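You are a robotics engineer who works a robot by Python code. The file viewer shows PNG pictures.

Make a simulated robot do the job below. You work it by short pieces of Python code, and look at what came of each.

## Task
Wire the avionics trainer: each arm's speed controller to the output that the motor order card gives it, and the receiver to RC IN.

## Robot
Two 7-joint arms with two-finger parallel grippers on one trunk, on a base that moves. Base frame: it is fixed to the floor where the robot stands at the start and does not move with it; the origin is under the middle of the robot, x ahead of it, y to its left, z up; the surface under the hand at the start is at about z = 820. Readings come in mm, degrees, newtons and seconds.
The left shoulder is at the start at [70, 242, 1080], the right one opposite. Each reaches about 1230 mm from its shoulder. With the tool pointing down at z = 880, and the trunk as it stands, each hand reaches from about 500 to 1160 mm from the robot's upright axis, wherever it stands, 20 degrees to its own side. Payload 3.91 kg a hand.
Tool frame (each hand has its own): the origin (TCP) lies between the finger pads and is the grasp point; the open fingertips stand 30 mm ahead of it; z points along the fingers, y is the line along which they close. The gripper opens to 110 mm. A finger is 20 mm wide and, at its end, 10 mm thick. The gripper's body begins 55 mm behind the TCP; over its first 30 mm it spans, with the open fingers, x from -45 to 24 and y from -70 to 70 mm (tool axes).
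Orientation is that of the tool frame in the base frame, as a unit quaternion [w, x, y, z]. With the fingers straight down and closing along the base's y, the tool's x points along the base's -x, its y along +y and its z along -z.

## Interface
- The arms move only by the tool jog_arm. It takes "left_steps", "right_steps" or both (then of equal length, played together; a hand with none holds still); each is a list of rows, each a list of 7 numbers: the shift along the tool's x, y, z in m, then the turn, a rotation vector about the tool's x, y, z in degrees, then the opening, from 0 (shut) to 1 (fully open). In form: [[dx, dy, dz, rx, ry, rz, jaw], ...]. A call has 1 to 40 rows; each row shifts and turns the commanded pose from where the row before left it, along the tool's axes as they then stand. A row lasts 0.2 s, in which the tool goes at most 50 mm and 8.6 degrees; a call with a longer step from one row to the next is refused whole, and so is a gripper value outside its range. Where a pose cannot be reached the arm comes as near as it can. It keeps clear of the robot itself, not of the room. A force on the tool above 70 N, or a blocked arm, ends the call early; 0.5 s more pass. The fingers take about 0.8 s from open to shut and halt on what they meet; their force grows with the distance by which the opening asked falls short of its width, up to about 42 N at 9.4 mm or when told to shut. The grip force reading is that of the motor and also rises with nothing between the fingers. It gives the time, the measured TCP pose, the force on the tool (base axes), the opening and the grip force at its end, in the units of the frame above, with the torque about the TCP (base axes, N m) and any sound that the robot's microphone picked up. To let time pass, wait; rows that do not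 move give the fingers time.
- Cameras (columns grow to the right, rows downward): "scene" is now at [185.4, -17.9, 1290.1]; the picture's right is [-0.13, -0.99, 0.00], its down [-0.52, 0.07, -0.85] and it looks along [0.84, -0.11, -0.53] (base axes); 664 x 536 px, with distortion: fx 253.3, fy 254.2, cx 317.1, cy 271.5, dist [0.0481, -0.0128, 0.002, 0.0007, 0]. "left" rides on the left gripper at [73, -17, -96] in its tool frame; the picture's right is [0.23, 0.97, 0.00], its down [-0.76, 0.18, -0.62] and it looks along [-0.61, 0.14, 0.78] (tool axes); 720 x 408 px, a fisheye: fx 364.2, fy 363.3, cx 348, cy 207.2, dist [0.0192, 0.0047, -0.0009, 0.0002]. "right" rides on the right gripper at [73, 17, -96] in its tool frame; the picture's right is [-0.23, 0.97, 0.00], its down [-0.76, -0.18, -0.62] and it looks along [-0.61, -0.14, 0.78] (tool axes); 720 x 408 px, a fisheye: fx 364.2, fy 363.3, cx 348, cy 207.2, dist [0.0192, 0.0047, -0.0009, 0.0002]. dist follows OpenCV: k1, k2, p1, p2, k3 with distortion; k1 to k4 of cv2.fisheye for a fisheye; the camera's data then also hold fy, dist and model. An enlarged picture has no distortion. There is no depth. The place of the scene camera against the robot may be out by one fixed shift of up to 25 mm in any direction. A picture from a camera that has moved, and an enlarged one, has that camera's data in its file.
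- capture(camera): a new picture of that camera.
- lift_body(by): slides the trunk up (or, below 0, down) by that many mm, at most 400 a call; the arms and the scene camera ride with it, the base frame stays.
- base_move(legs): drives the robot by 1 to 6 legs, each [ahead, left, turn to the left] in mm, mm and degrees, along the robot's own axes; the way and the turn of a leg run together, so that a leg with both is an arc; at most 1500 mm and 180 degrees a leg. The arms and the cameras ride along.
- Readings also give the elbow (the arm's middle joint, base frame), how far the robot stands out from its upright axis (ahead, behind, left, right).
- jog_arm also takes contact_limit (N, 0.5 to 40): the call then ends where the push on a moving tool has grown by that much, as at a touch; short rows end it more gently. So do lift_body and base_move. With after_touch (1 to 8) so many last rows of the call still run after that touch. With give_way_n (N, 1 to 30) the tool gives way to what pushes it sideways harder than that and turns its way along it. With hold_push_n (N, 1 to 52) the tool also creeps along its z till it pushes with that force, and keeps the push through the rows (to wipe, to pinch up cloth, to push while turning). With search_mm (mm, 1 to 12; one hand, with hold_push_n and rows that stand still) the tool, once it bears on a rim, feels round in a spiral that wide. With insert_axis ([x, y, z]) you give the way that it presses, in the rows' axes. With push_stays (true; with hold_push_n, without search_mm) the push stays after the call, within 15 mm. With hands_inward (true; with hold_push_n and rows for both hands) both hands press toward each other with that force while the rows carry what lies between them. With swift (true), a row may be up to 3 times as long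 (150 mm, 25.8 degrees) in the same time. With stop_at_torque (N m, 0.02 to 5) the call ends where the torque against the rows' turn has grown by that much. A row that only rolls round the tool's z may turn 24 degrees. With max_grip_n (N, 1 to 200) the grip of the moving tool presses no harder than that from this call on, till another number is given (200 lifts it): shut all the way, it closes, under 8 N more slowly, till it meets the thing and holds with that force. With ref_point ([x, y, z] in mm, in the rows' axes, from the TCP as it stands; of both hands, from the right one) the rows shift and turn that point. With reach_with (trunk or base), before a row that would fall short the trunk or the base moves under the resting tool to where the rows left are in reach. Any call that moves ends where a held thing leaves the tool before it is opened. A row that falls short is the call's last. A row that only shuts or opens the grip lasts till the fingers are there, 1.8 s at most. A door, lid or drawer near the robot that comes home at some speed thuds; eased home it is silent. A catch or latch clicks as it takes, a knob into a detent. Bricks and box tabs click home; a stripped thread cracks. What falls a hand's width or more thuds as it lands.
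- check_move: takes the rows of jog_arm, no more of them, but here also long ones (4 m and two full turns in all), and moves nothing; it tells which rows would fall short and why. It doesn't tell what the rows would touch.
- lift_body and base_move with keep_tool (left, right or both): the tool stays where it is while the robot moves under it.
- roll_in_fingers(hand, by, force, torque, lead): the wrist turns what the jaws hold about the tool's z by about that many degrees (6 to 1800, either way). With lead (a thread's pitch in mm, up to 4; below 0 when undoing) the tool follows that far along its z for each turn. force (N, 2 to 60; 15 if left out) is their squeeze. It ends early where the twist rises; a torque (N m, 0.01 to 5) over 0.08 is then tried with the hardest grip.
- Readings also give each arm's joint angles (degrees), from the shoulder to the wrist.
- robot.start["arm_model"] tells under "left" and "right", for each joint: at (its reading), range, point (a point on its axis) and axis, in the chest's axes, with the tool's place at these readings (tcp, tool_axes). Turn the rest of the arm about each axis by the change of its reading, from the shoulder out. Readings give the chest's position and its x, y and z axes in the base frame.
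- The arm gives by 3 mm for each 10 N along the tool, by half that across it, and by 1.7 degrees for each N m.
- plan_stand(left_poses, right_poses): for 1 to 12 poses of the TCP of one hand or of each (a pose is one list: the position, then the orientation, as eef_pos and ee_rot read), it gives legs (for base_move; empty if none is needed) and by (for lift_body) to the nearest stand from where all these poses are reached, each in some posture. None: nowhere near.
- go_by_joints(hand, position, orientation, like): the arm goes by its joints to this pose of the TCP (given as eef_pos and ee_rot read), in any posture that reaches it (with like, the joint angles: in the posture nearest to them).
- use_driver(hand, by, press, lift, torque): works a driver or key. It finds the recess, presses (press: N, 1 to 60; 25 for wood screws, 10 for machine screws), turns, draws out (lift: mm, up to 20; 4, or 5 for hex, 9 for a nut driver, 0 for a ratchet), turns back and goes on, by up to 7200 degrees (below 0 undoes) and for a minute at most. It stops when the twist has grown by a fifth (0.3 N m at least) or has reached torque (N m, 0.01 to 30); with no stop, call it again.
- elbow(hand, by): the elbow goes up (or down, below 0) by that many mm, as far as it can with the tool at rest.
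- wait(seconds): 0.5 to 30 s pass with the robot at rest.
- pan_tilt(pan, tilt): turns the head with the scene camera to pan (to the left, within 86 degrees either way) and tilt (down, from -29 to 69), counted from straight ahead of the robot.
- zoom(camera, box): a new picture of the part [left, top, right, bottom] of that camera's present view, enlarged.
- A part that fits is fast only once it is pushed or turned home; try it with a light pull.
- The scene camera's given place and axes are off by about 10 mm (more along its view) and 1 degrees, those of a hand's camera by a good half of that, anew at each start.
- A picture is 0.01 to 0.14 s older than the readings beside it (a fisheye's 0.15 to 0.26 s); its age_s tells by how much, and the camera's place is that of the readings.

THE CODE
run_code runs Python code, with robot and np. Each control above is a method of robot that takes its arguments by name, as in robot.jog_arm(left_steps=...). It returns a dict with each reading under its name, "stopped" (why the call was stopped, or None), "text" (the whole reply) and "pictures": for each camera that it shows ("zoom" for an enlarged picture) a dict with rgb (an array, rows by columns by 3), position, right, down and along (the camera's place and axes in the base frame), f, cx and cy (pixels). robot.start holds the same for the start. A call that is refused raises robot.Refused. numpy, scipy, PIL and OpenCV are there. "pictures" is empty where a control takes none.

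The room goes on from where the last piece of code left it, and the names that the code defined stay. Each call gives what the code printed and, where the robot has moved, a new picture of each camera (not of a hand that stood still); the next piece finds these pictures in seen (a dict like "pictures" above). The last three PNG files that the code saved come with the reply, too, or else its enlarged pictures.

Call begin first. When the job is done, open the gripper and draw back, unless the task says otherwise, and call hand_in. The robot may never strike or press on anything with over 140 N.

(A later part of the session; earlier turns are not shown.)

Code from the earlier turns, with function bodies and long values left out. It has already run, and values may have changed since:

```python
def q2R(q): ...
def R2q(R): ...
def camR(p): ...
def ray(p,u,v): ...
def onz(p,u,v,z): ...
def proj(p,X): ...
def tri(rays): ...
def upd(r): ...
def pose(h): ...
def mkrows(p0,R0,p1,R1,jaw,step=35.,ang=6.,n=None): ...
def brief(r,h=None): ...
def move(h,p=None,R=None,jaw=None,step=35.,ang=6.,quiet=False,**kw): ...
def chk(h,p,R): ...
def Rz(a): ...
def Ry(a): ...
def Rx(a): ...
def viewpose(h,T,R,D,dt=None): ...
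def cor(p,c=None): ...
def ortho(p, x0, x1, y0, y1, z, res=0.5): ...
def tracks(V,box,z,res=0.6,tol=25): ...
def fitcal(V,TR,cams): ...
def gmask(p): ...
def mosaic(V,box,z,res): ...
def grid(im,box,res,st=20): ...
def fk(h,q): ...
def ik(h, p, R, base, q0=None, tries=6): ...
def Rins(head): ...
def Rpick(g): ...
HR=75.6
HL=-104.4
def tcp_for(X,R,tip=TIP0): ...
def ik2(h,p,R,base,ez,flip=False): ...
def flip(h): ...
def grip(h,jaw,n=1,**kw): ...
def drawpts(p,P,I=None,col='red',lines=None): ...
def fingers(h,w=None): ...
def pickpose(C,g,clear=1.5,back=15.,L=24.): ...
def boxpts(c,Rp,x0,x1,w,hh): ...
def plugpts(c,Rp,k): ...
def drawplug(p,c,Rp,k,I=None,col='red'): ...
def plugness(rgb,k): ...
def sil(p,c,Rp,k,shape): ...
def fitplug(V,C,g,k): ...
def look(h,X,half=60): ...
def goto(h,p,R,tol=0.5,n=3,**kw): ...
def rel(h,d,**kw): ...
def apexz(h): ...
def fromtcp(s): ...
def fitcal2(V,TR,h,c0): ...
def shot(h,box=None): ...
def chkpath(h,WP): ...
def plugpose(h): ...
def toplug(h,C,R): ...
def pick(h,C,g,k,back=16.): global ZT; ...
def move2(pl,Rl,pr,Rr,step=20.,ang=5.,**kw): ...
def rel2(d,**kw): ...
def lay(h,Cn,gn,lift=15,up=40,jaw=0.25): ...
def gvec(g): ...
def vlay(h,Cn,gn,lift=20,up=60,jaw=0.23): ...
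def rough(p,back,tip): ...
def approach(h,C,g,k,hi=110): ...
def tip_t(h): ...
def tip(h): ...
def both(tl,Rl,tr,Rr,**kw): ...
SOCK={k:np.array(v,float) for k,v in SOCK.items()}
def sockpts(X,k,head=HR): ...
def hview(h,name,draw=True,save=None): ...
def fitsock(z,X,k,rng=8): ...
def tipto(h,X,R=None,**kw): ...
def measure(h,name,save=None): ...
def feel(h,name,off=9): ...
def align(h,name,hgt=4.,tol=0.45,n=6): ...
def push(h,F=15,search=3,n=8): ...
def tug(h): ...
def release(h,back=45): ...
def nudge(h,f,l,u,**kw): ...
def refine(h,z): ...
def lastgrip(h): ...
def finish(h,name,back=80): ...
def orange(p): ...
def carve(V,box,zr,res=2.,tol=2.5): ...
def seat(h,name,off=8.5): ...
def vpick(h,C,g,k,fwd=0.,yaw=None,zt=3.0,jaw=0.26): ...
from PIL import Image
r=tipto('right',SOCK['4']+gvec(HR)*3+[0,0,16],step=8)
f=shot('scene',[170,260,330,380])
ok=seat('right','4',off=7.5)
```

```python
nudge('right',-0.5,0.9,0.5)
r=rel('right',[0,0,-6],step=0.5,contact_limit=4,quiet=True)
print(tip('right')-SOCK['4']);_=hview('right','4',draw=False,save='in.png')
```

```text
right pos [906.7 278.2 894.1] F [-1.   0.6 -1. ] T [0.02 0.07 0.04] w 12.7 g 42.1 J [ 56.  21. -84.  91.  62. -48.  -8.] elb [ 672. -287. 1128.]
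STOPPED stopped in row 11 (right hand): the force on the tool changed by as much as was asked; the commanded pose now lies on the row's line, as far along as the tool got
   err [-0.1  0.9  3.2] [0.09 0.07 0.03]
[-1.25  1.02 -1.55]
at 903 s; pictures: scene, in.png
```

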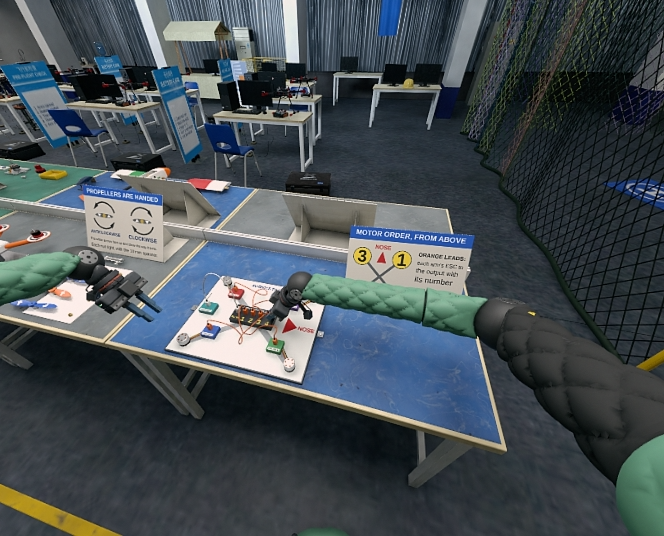

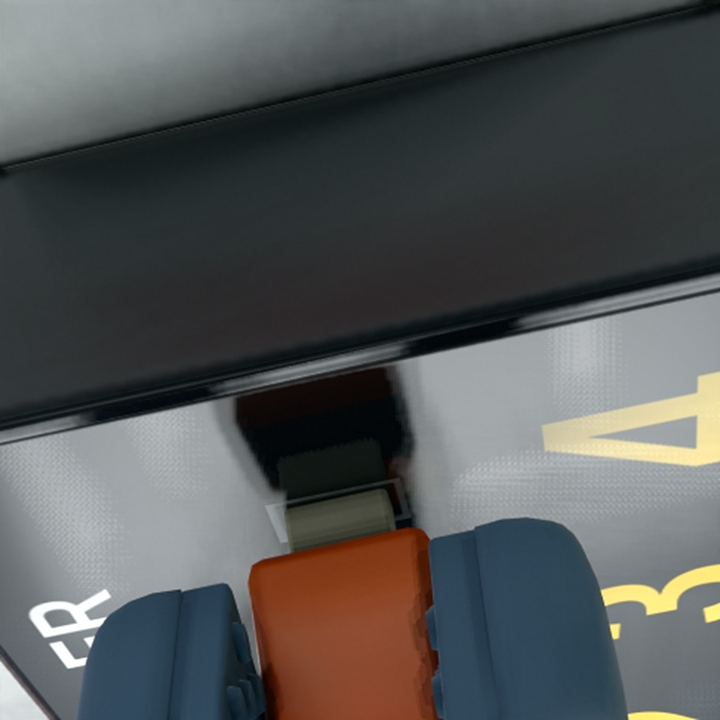

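```python
ok=finish('right','4',back=110);print(ok)
f=shot('scene',[170,260,330,380]);Image.fromarray(f['rgb']).save('s.png')
```

```text
["right joints allow a turn about the tool's z of: [210.0, -300.0]", 'the right tool went since the first touch: [-0.4, -0.2, -4.7]', 'heard: snap', 'stopped in row 8 (right hand): it sank and bears again, or is held from two sides; the commanded pose is now the measured one']
right pos [905.4 277.9 888.4] F [-1.8 -3.1  2.4] T [-0.07  0.09  0.04] w 12.7 g 41.7 J [ 55.  21. -84.  91.  60. -48.  -6.] elb [ 672. -290. 1125.]
STOPPED stopped in row 8 (right hand): it sank and bears again, or is held from two sides; the commanded pose is now the measured one
  >> heard: snap
depth [-1.85  0.99 -7.04]
right pos [905.3 277.9 888.4] F [-0.3  0.  -1.3] T [-0.09  0.02  0.03] w 12.7 g 42.5 J [ 55.  21. -84.  91.  60. -48.  -6.] elb [ 672. -290. 1125.]
STOPPED stopped in row 5 (right hand): the force on the tool changed by as much as was asked; the commanded pose now lies on the row's line, as far along as the tool got
   err [-0.1  0.  -3. ] [-0.09 -0.07 -0.03]
tug: held [-0.04 -0.06 -0.02]
right pos [889.  215.2 978. ] F [0.6 0.2 0.3] T [ 0.02 -0.01  0.  ] w 23.8 g 0.1 J [ 58.  29. -81. 103.  63. -53.  -4.] elb [ 665. -362. 1164.]
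   err [0.84 0.62 0.54] [-0.09 -0.07 -0.03]
True
at 914 s; pictures: scene, right, home.png, s.png
```

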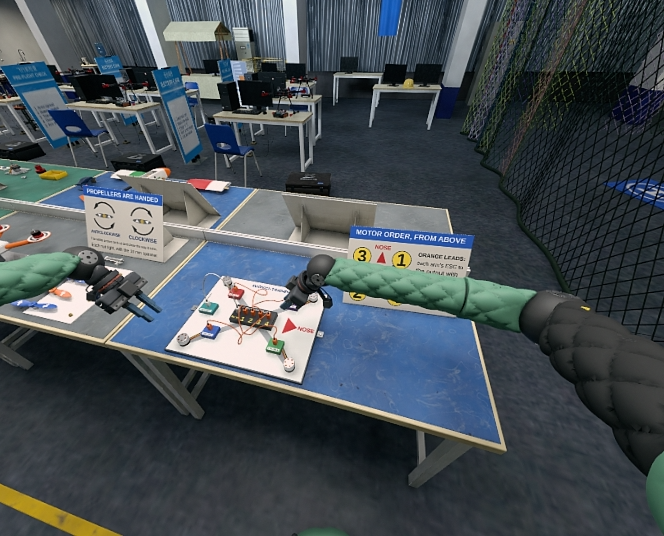

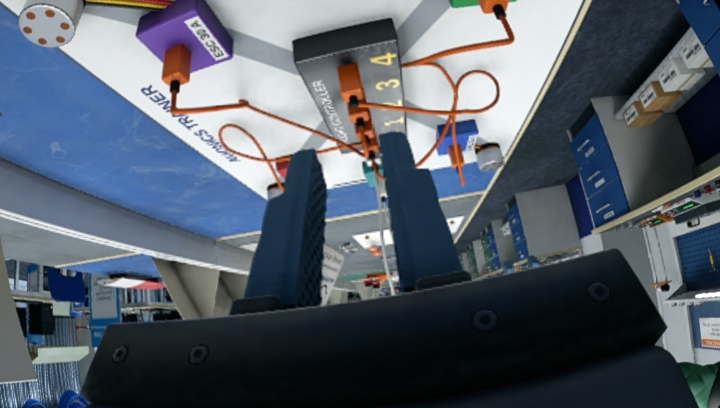

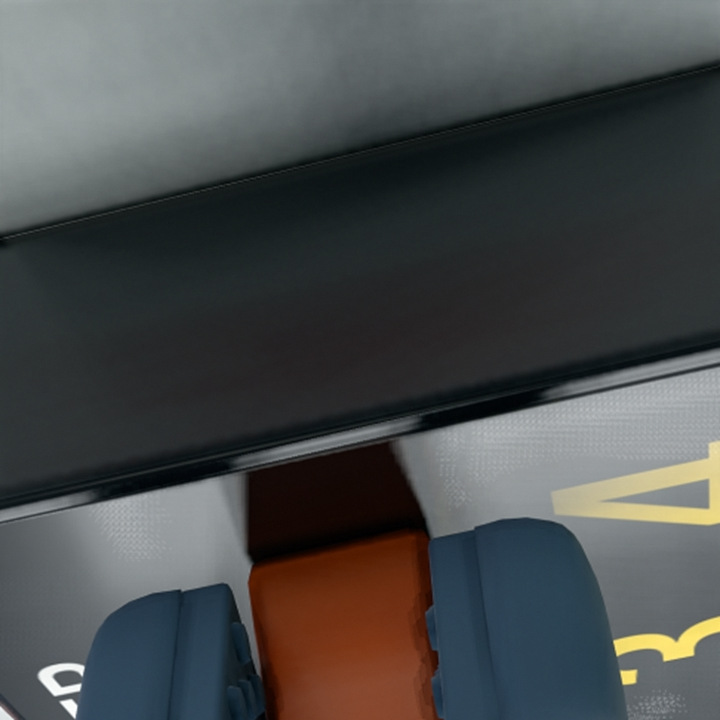

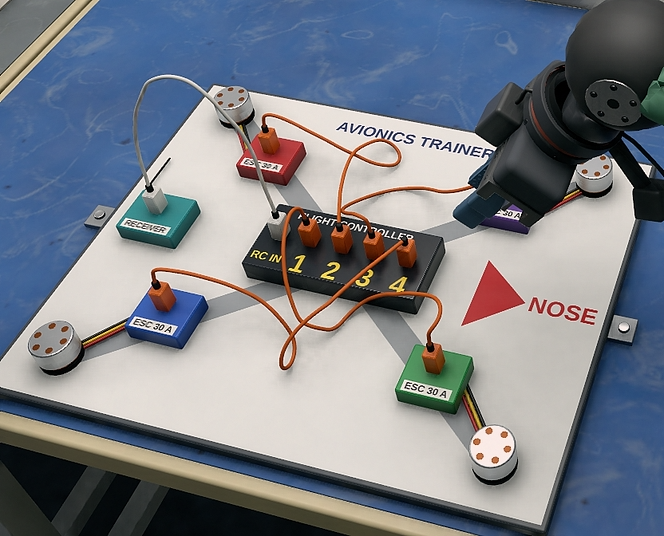

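```python
move('right',[830,170,1070],Rins(HR),step=20,quiet=True)
move('right',[700,-60,1110],Rins(HR),step=30)
move('left',[720,660,1120],Rins(HL),step=30)
grip('left',1.0);grip('right',1.0)
r=upd(robot.wait(seconds=3));brief(r)
f=shot('scene',[160,265,335,390]);Image.fromarray(f['rgb']).save('s.png')
tiles=[]
for n,hw in [('teal',14),('red',14),('purple',14),('blue',14),('green',14),('2',26)]:
    z=look('scene',SOCK[n]+[0,0,8],hw);tiles.append(np.array(Image.fromarray(z['rgb']).resize((400,400))))
Image.fromarray(np.vstack([np.hstack(tiles[:3]),np.hstack(tiles[3:])])).save('t.png')
f=shot('scene',[335,220,485,330]);Image.fromarray(f['rgb']).save('c.png')
```

```text
right pos [ 700.6  -62.2 1110.6] F [-0.7 -0.1  0.9] T [-0.01 -0.02  0.01] w 23.8 g 0.2 J [ 58.  68. -76. 137.  76. -54.  -9.] elb [ 448. -618. 1299.]
   err [ 0.6 -2.2  0.6] [-0.22  0.25 -0.09]
left pos [ 718.2  660.2 1120.5] F [-0.5 -0.4 -1. ] T [-0.02 -0.04 -0.01] w 23.8 g 0.0 J [ 69.  90. -84. 110. 121. -75. -94.] elb [ 272.  893. 1402.]
   err [-1.8  0.2  0.5] [ 0.03 -0.3  -0.33]
left pos [ 719.   660.7 1119.7] F [0.  0.7 0.4] T [0.01 0.   0.02] w 109.6 g 0.1 J [ 69.  90. -84. 110. 121. -75. -94.] elb [ 272.  893. 1402.]
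right pos [ 699.1  -60.3 1109.1] F [-0.3  0.2  0.4] T [ 0.01  0.   -0.01] w 109.7 g 0.2 J [ 58.  68. -76. 137.  76. -53.  -9.] elb [ 447. -620. 1298.]
at 925 s; pictures: scene, right, left, s.png, t.png, c.png
```

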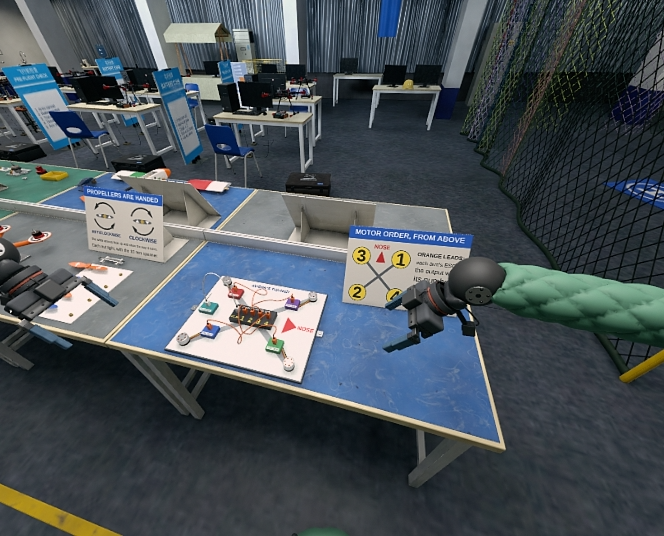

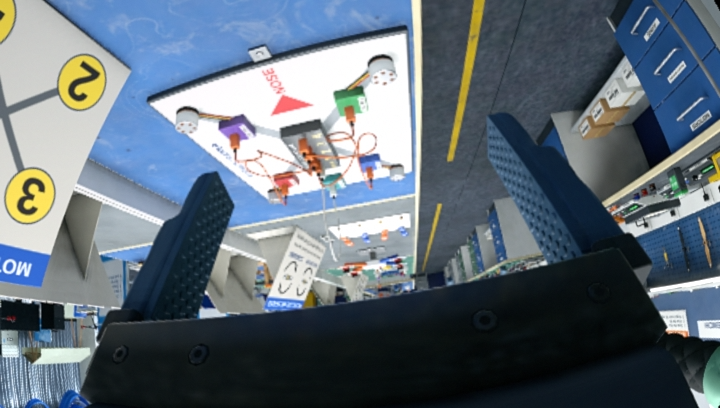

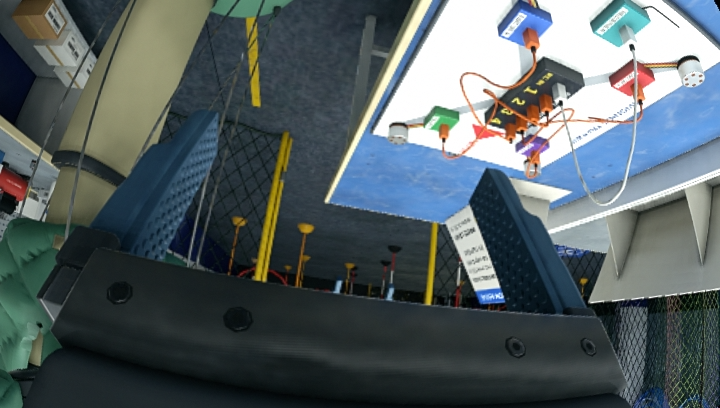

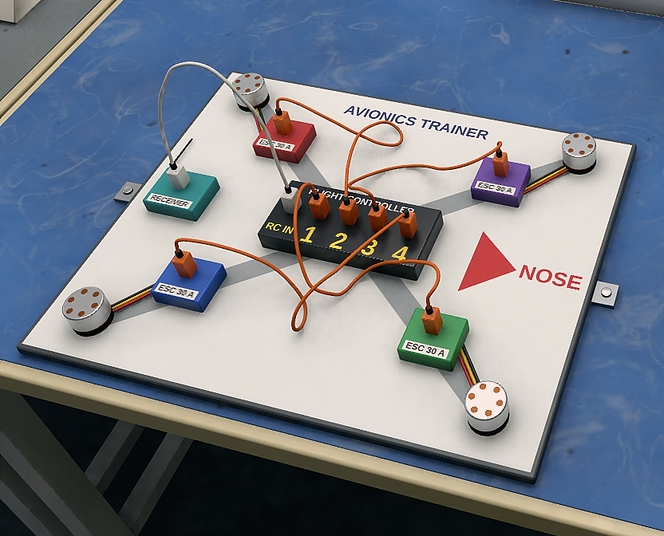

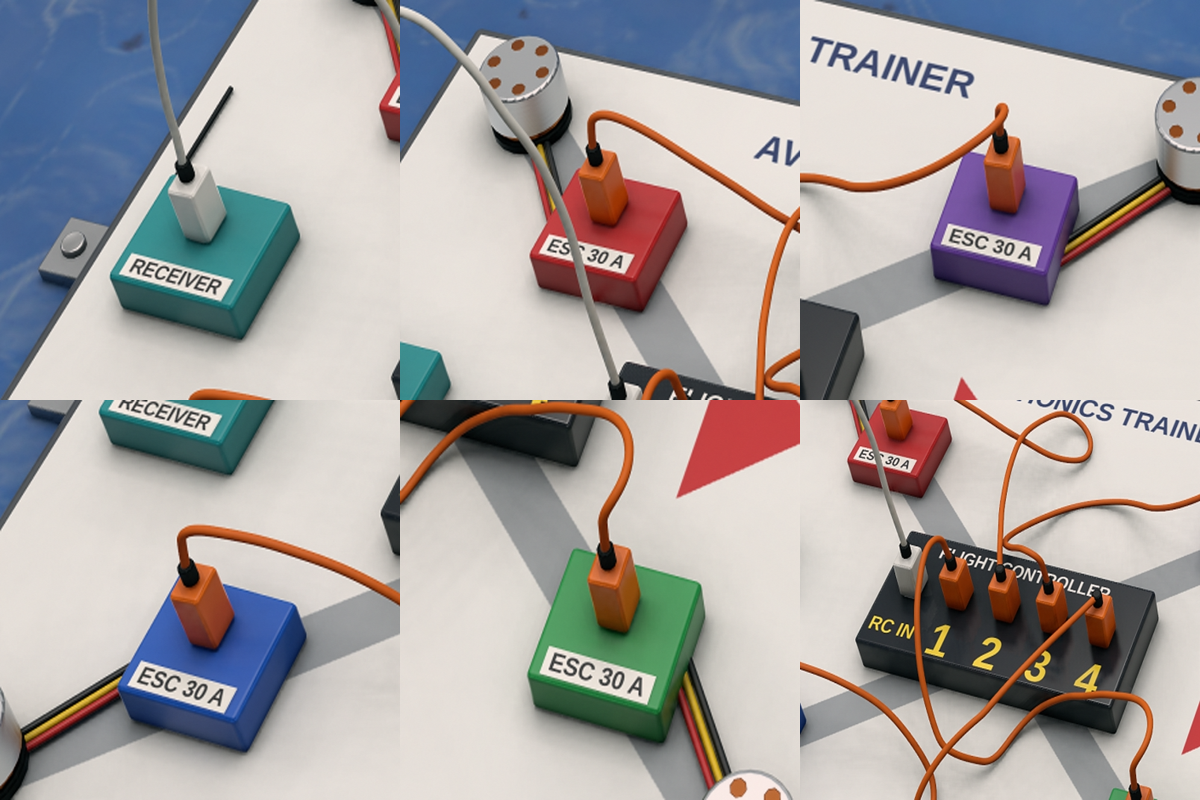

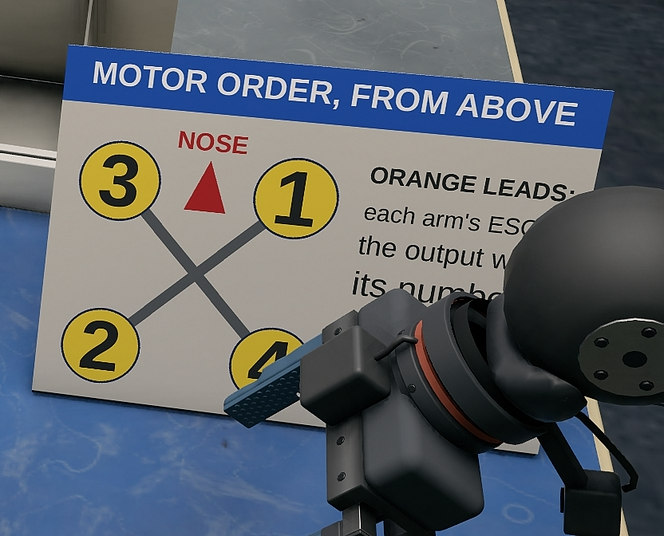

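Request:
hand_in()

```text
Handed in.
```

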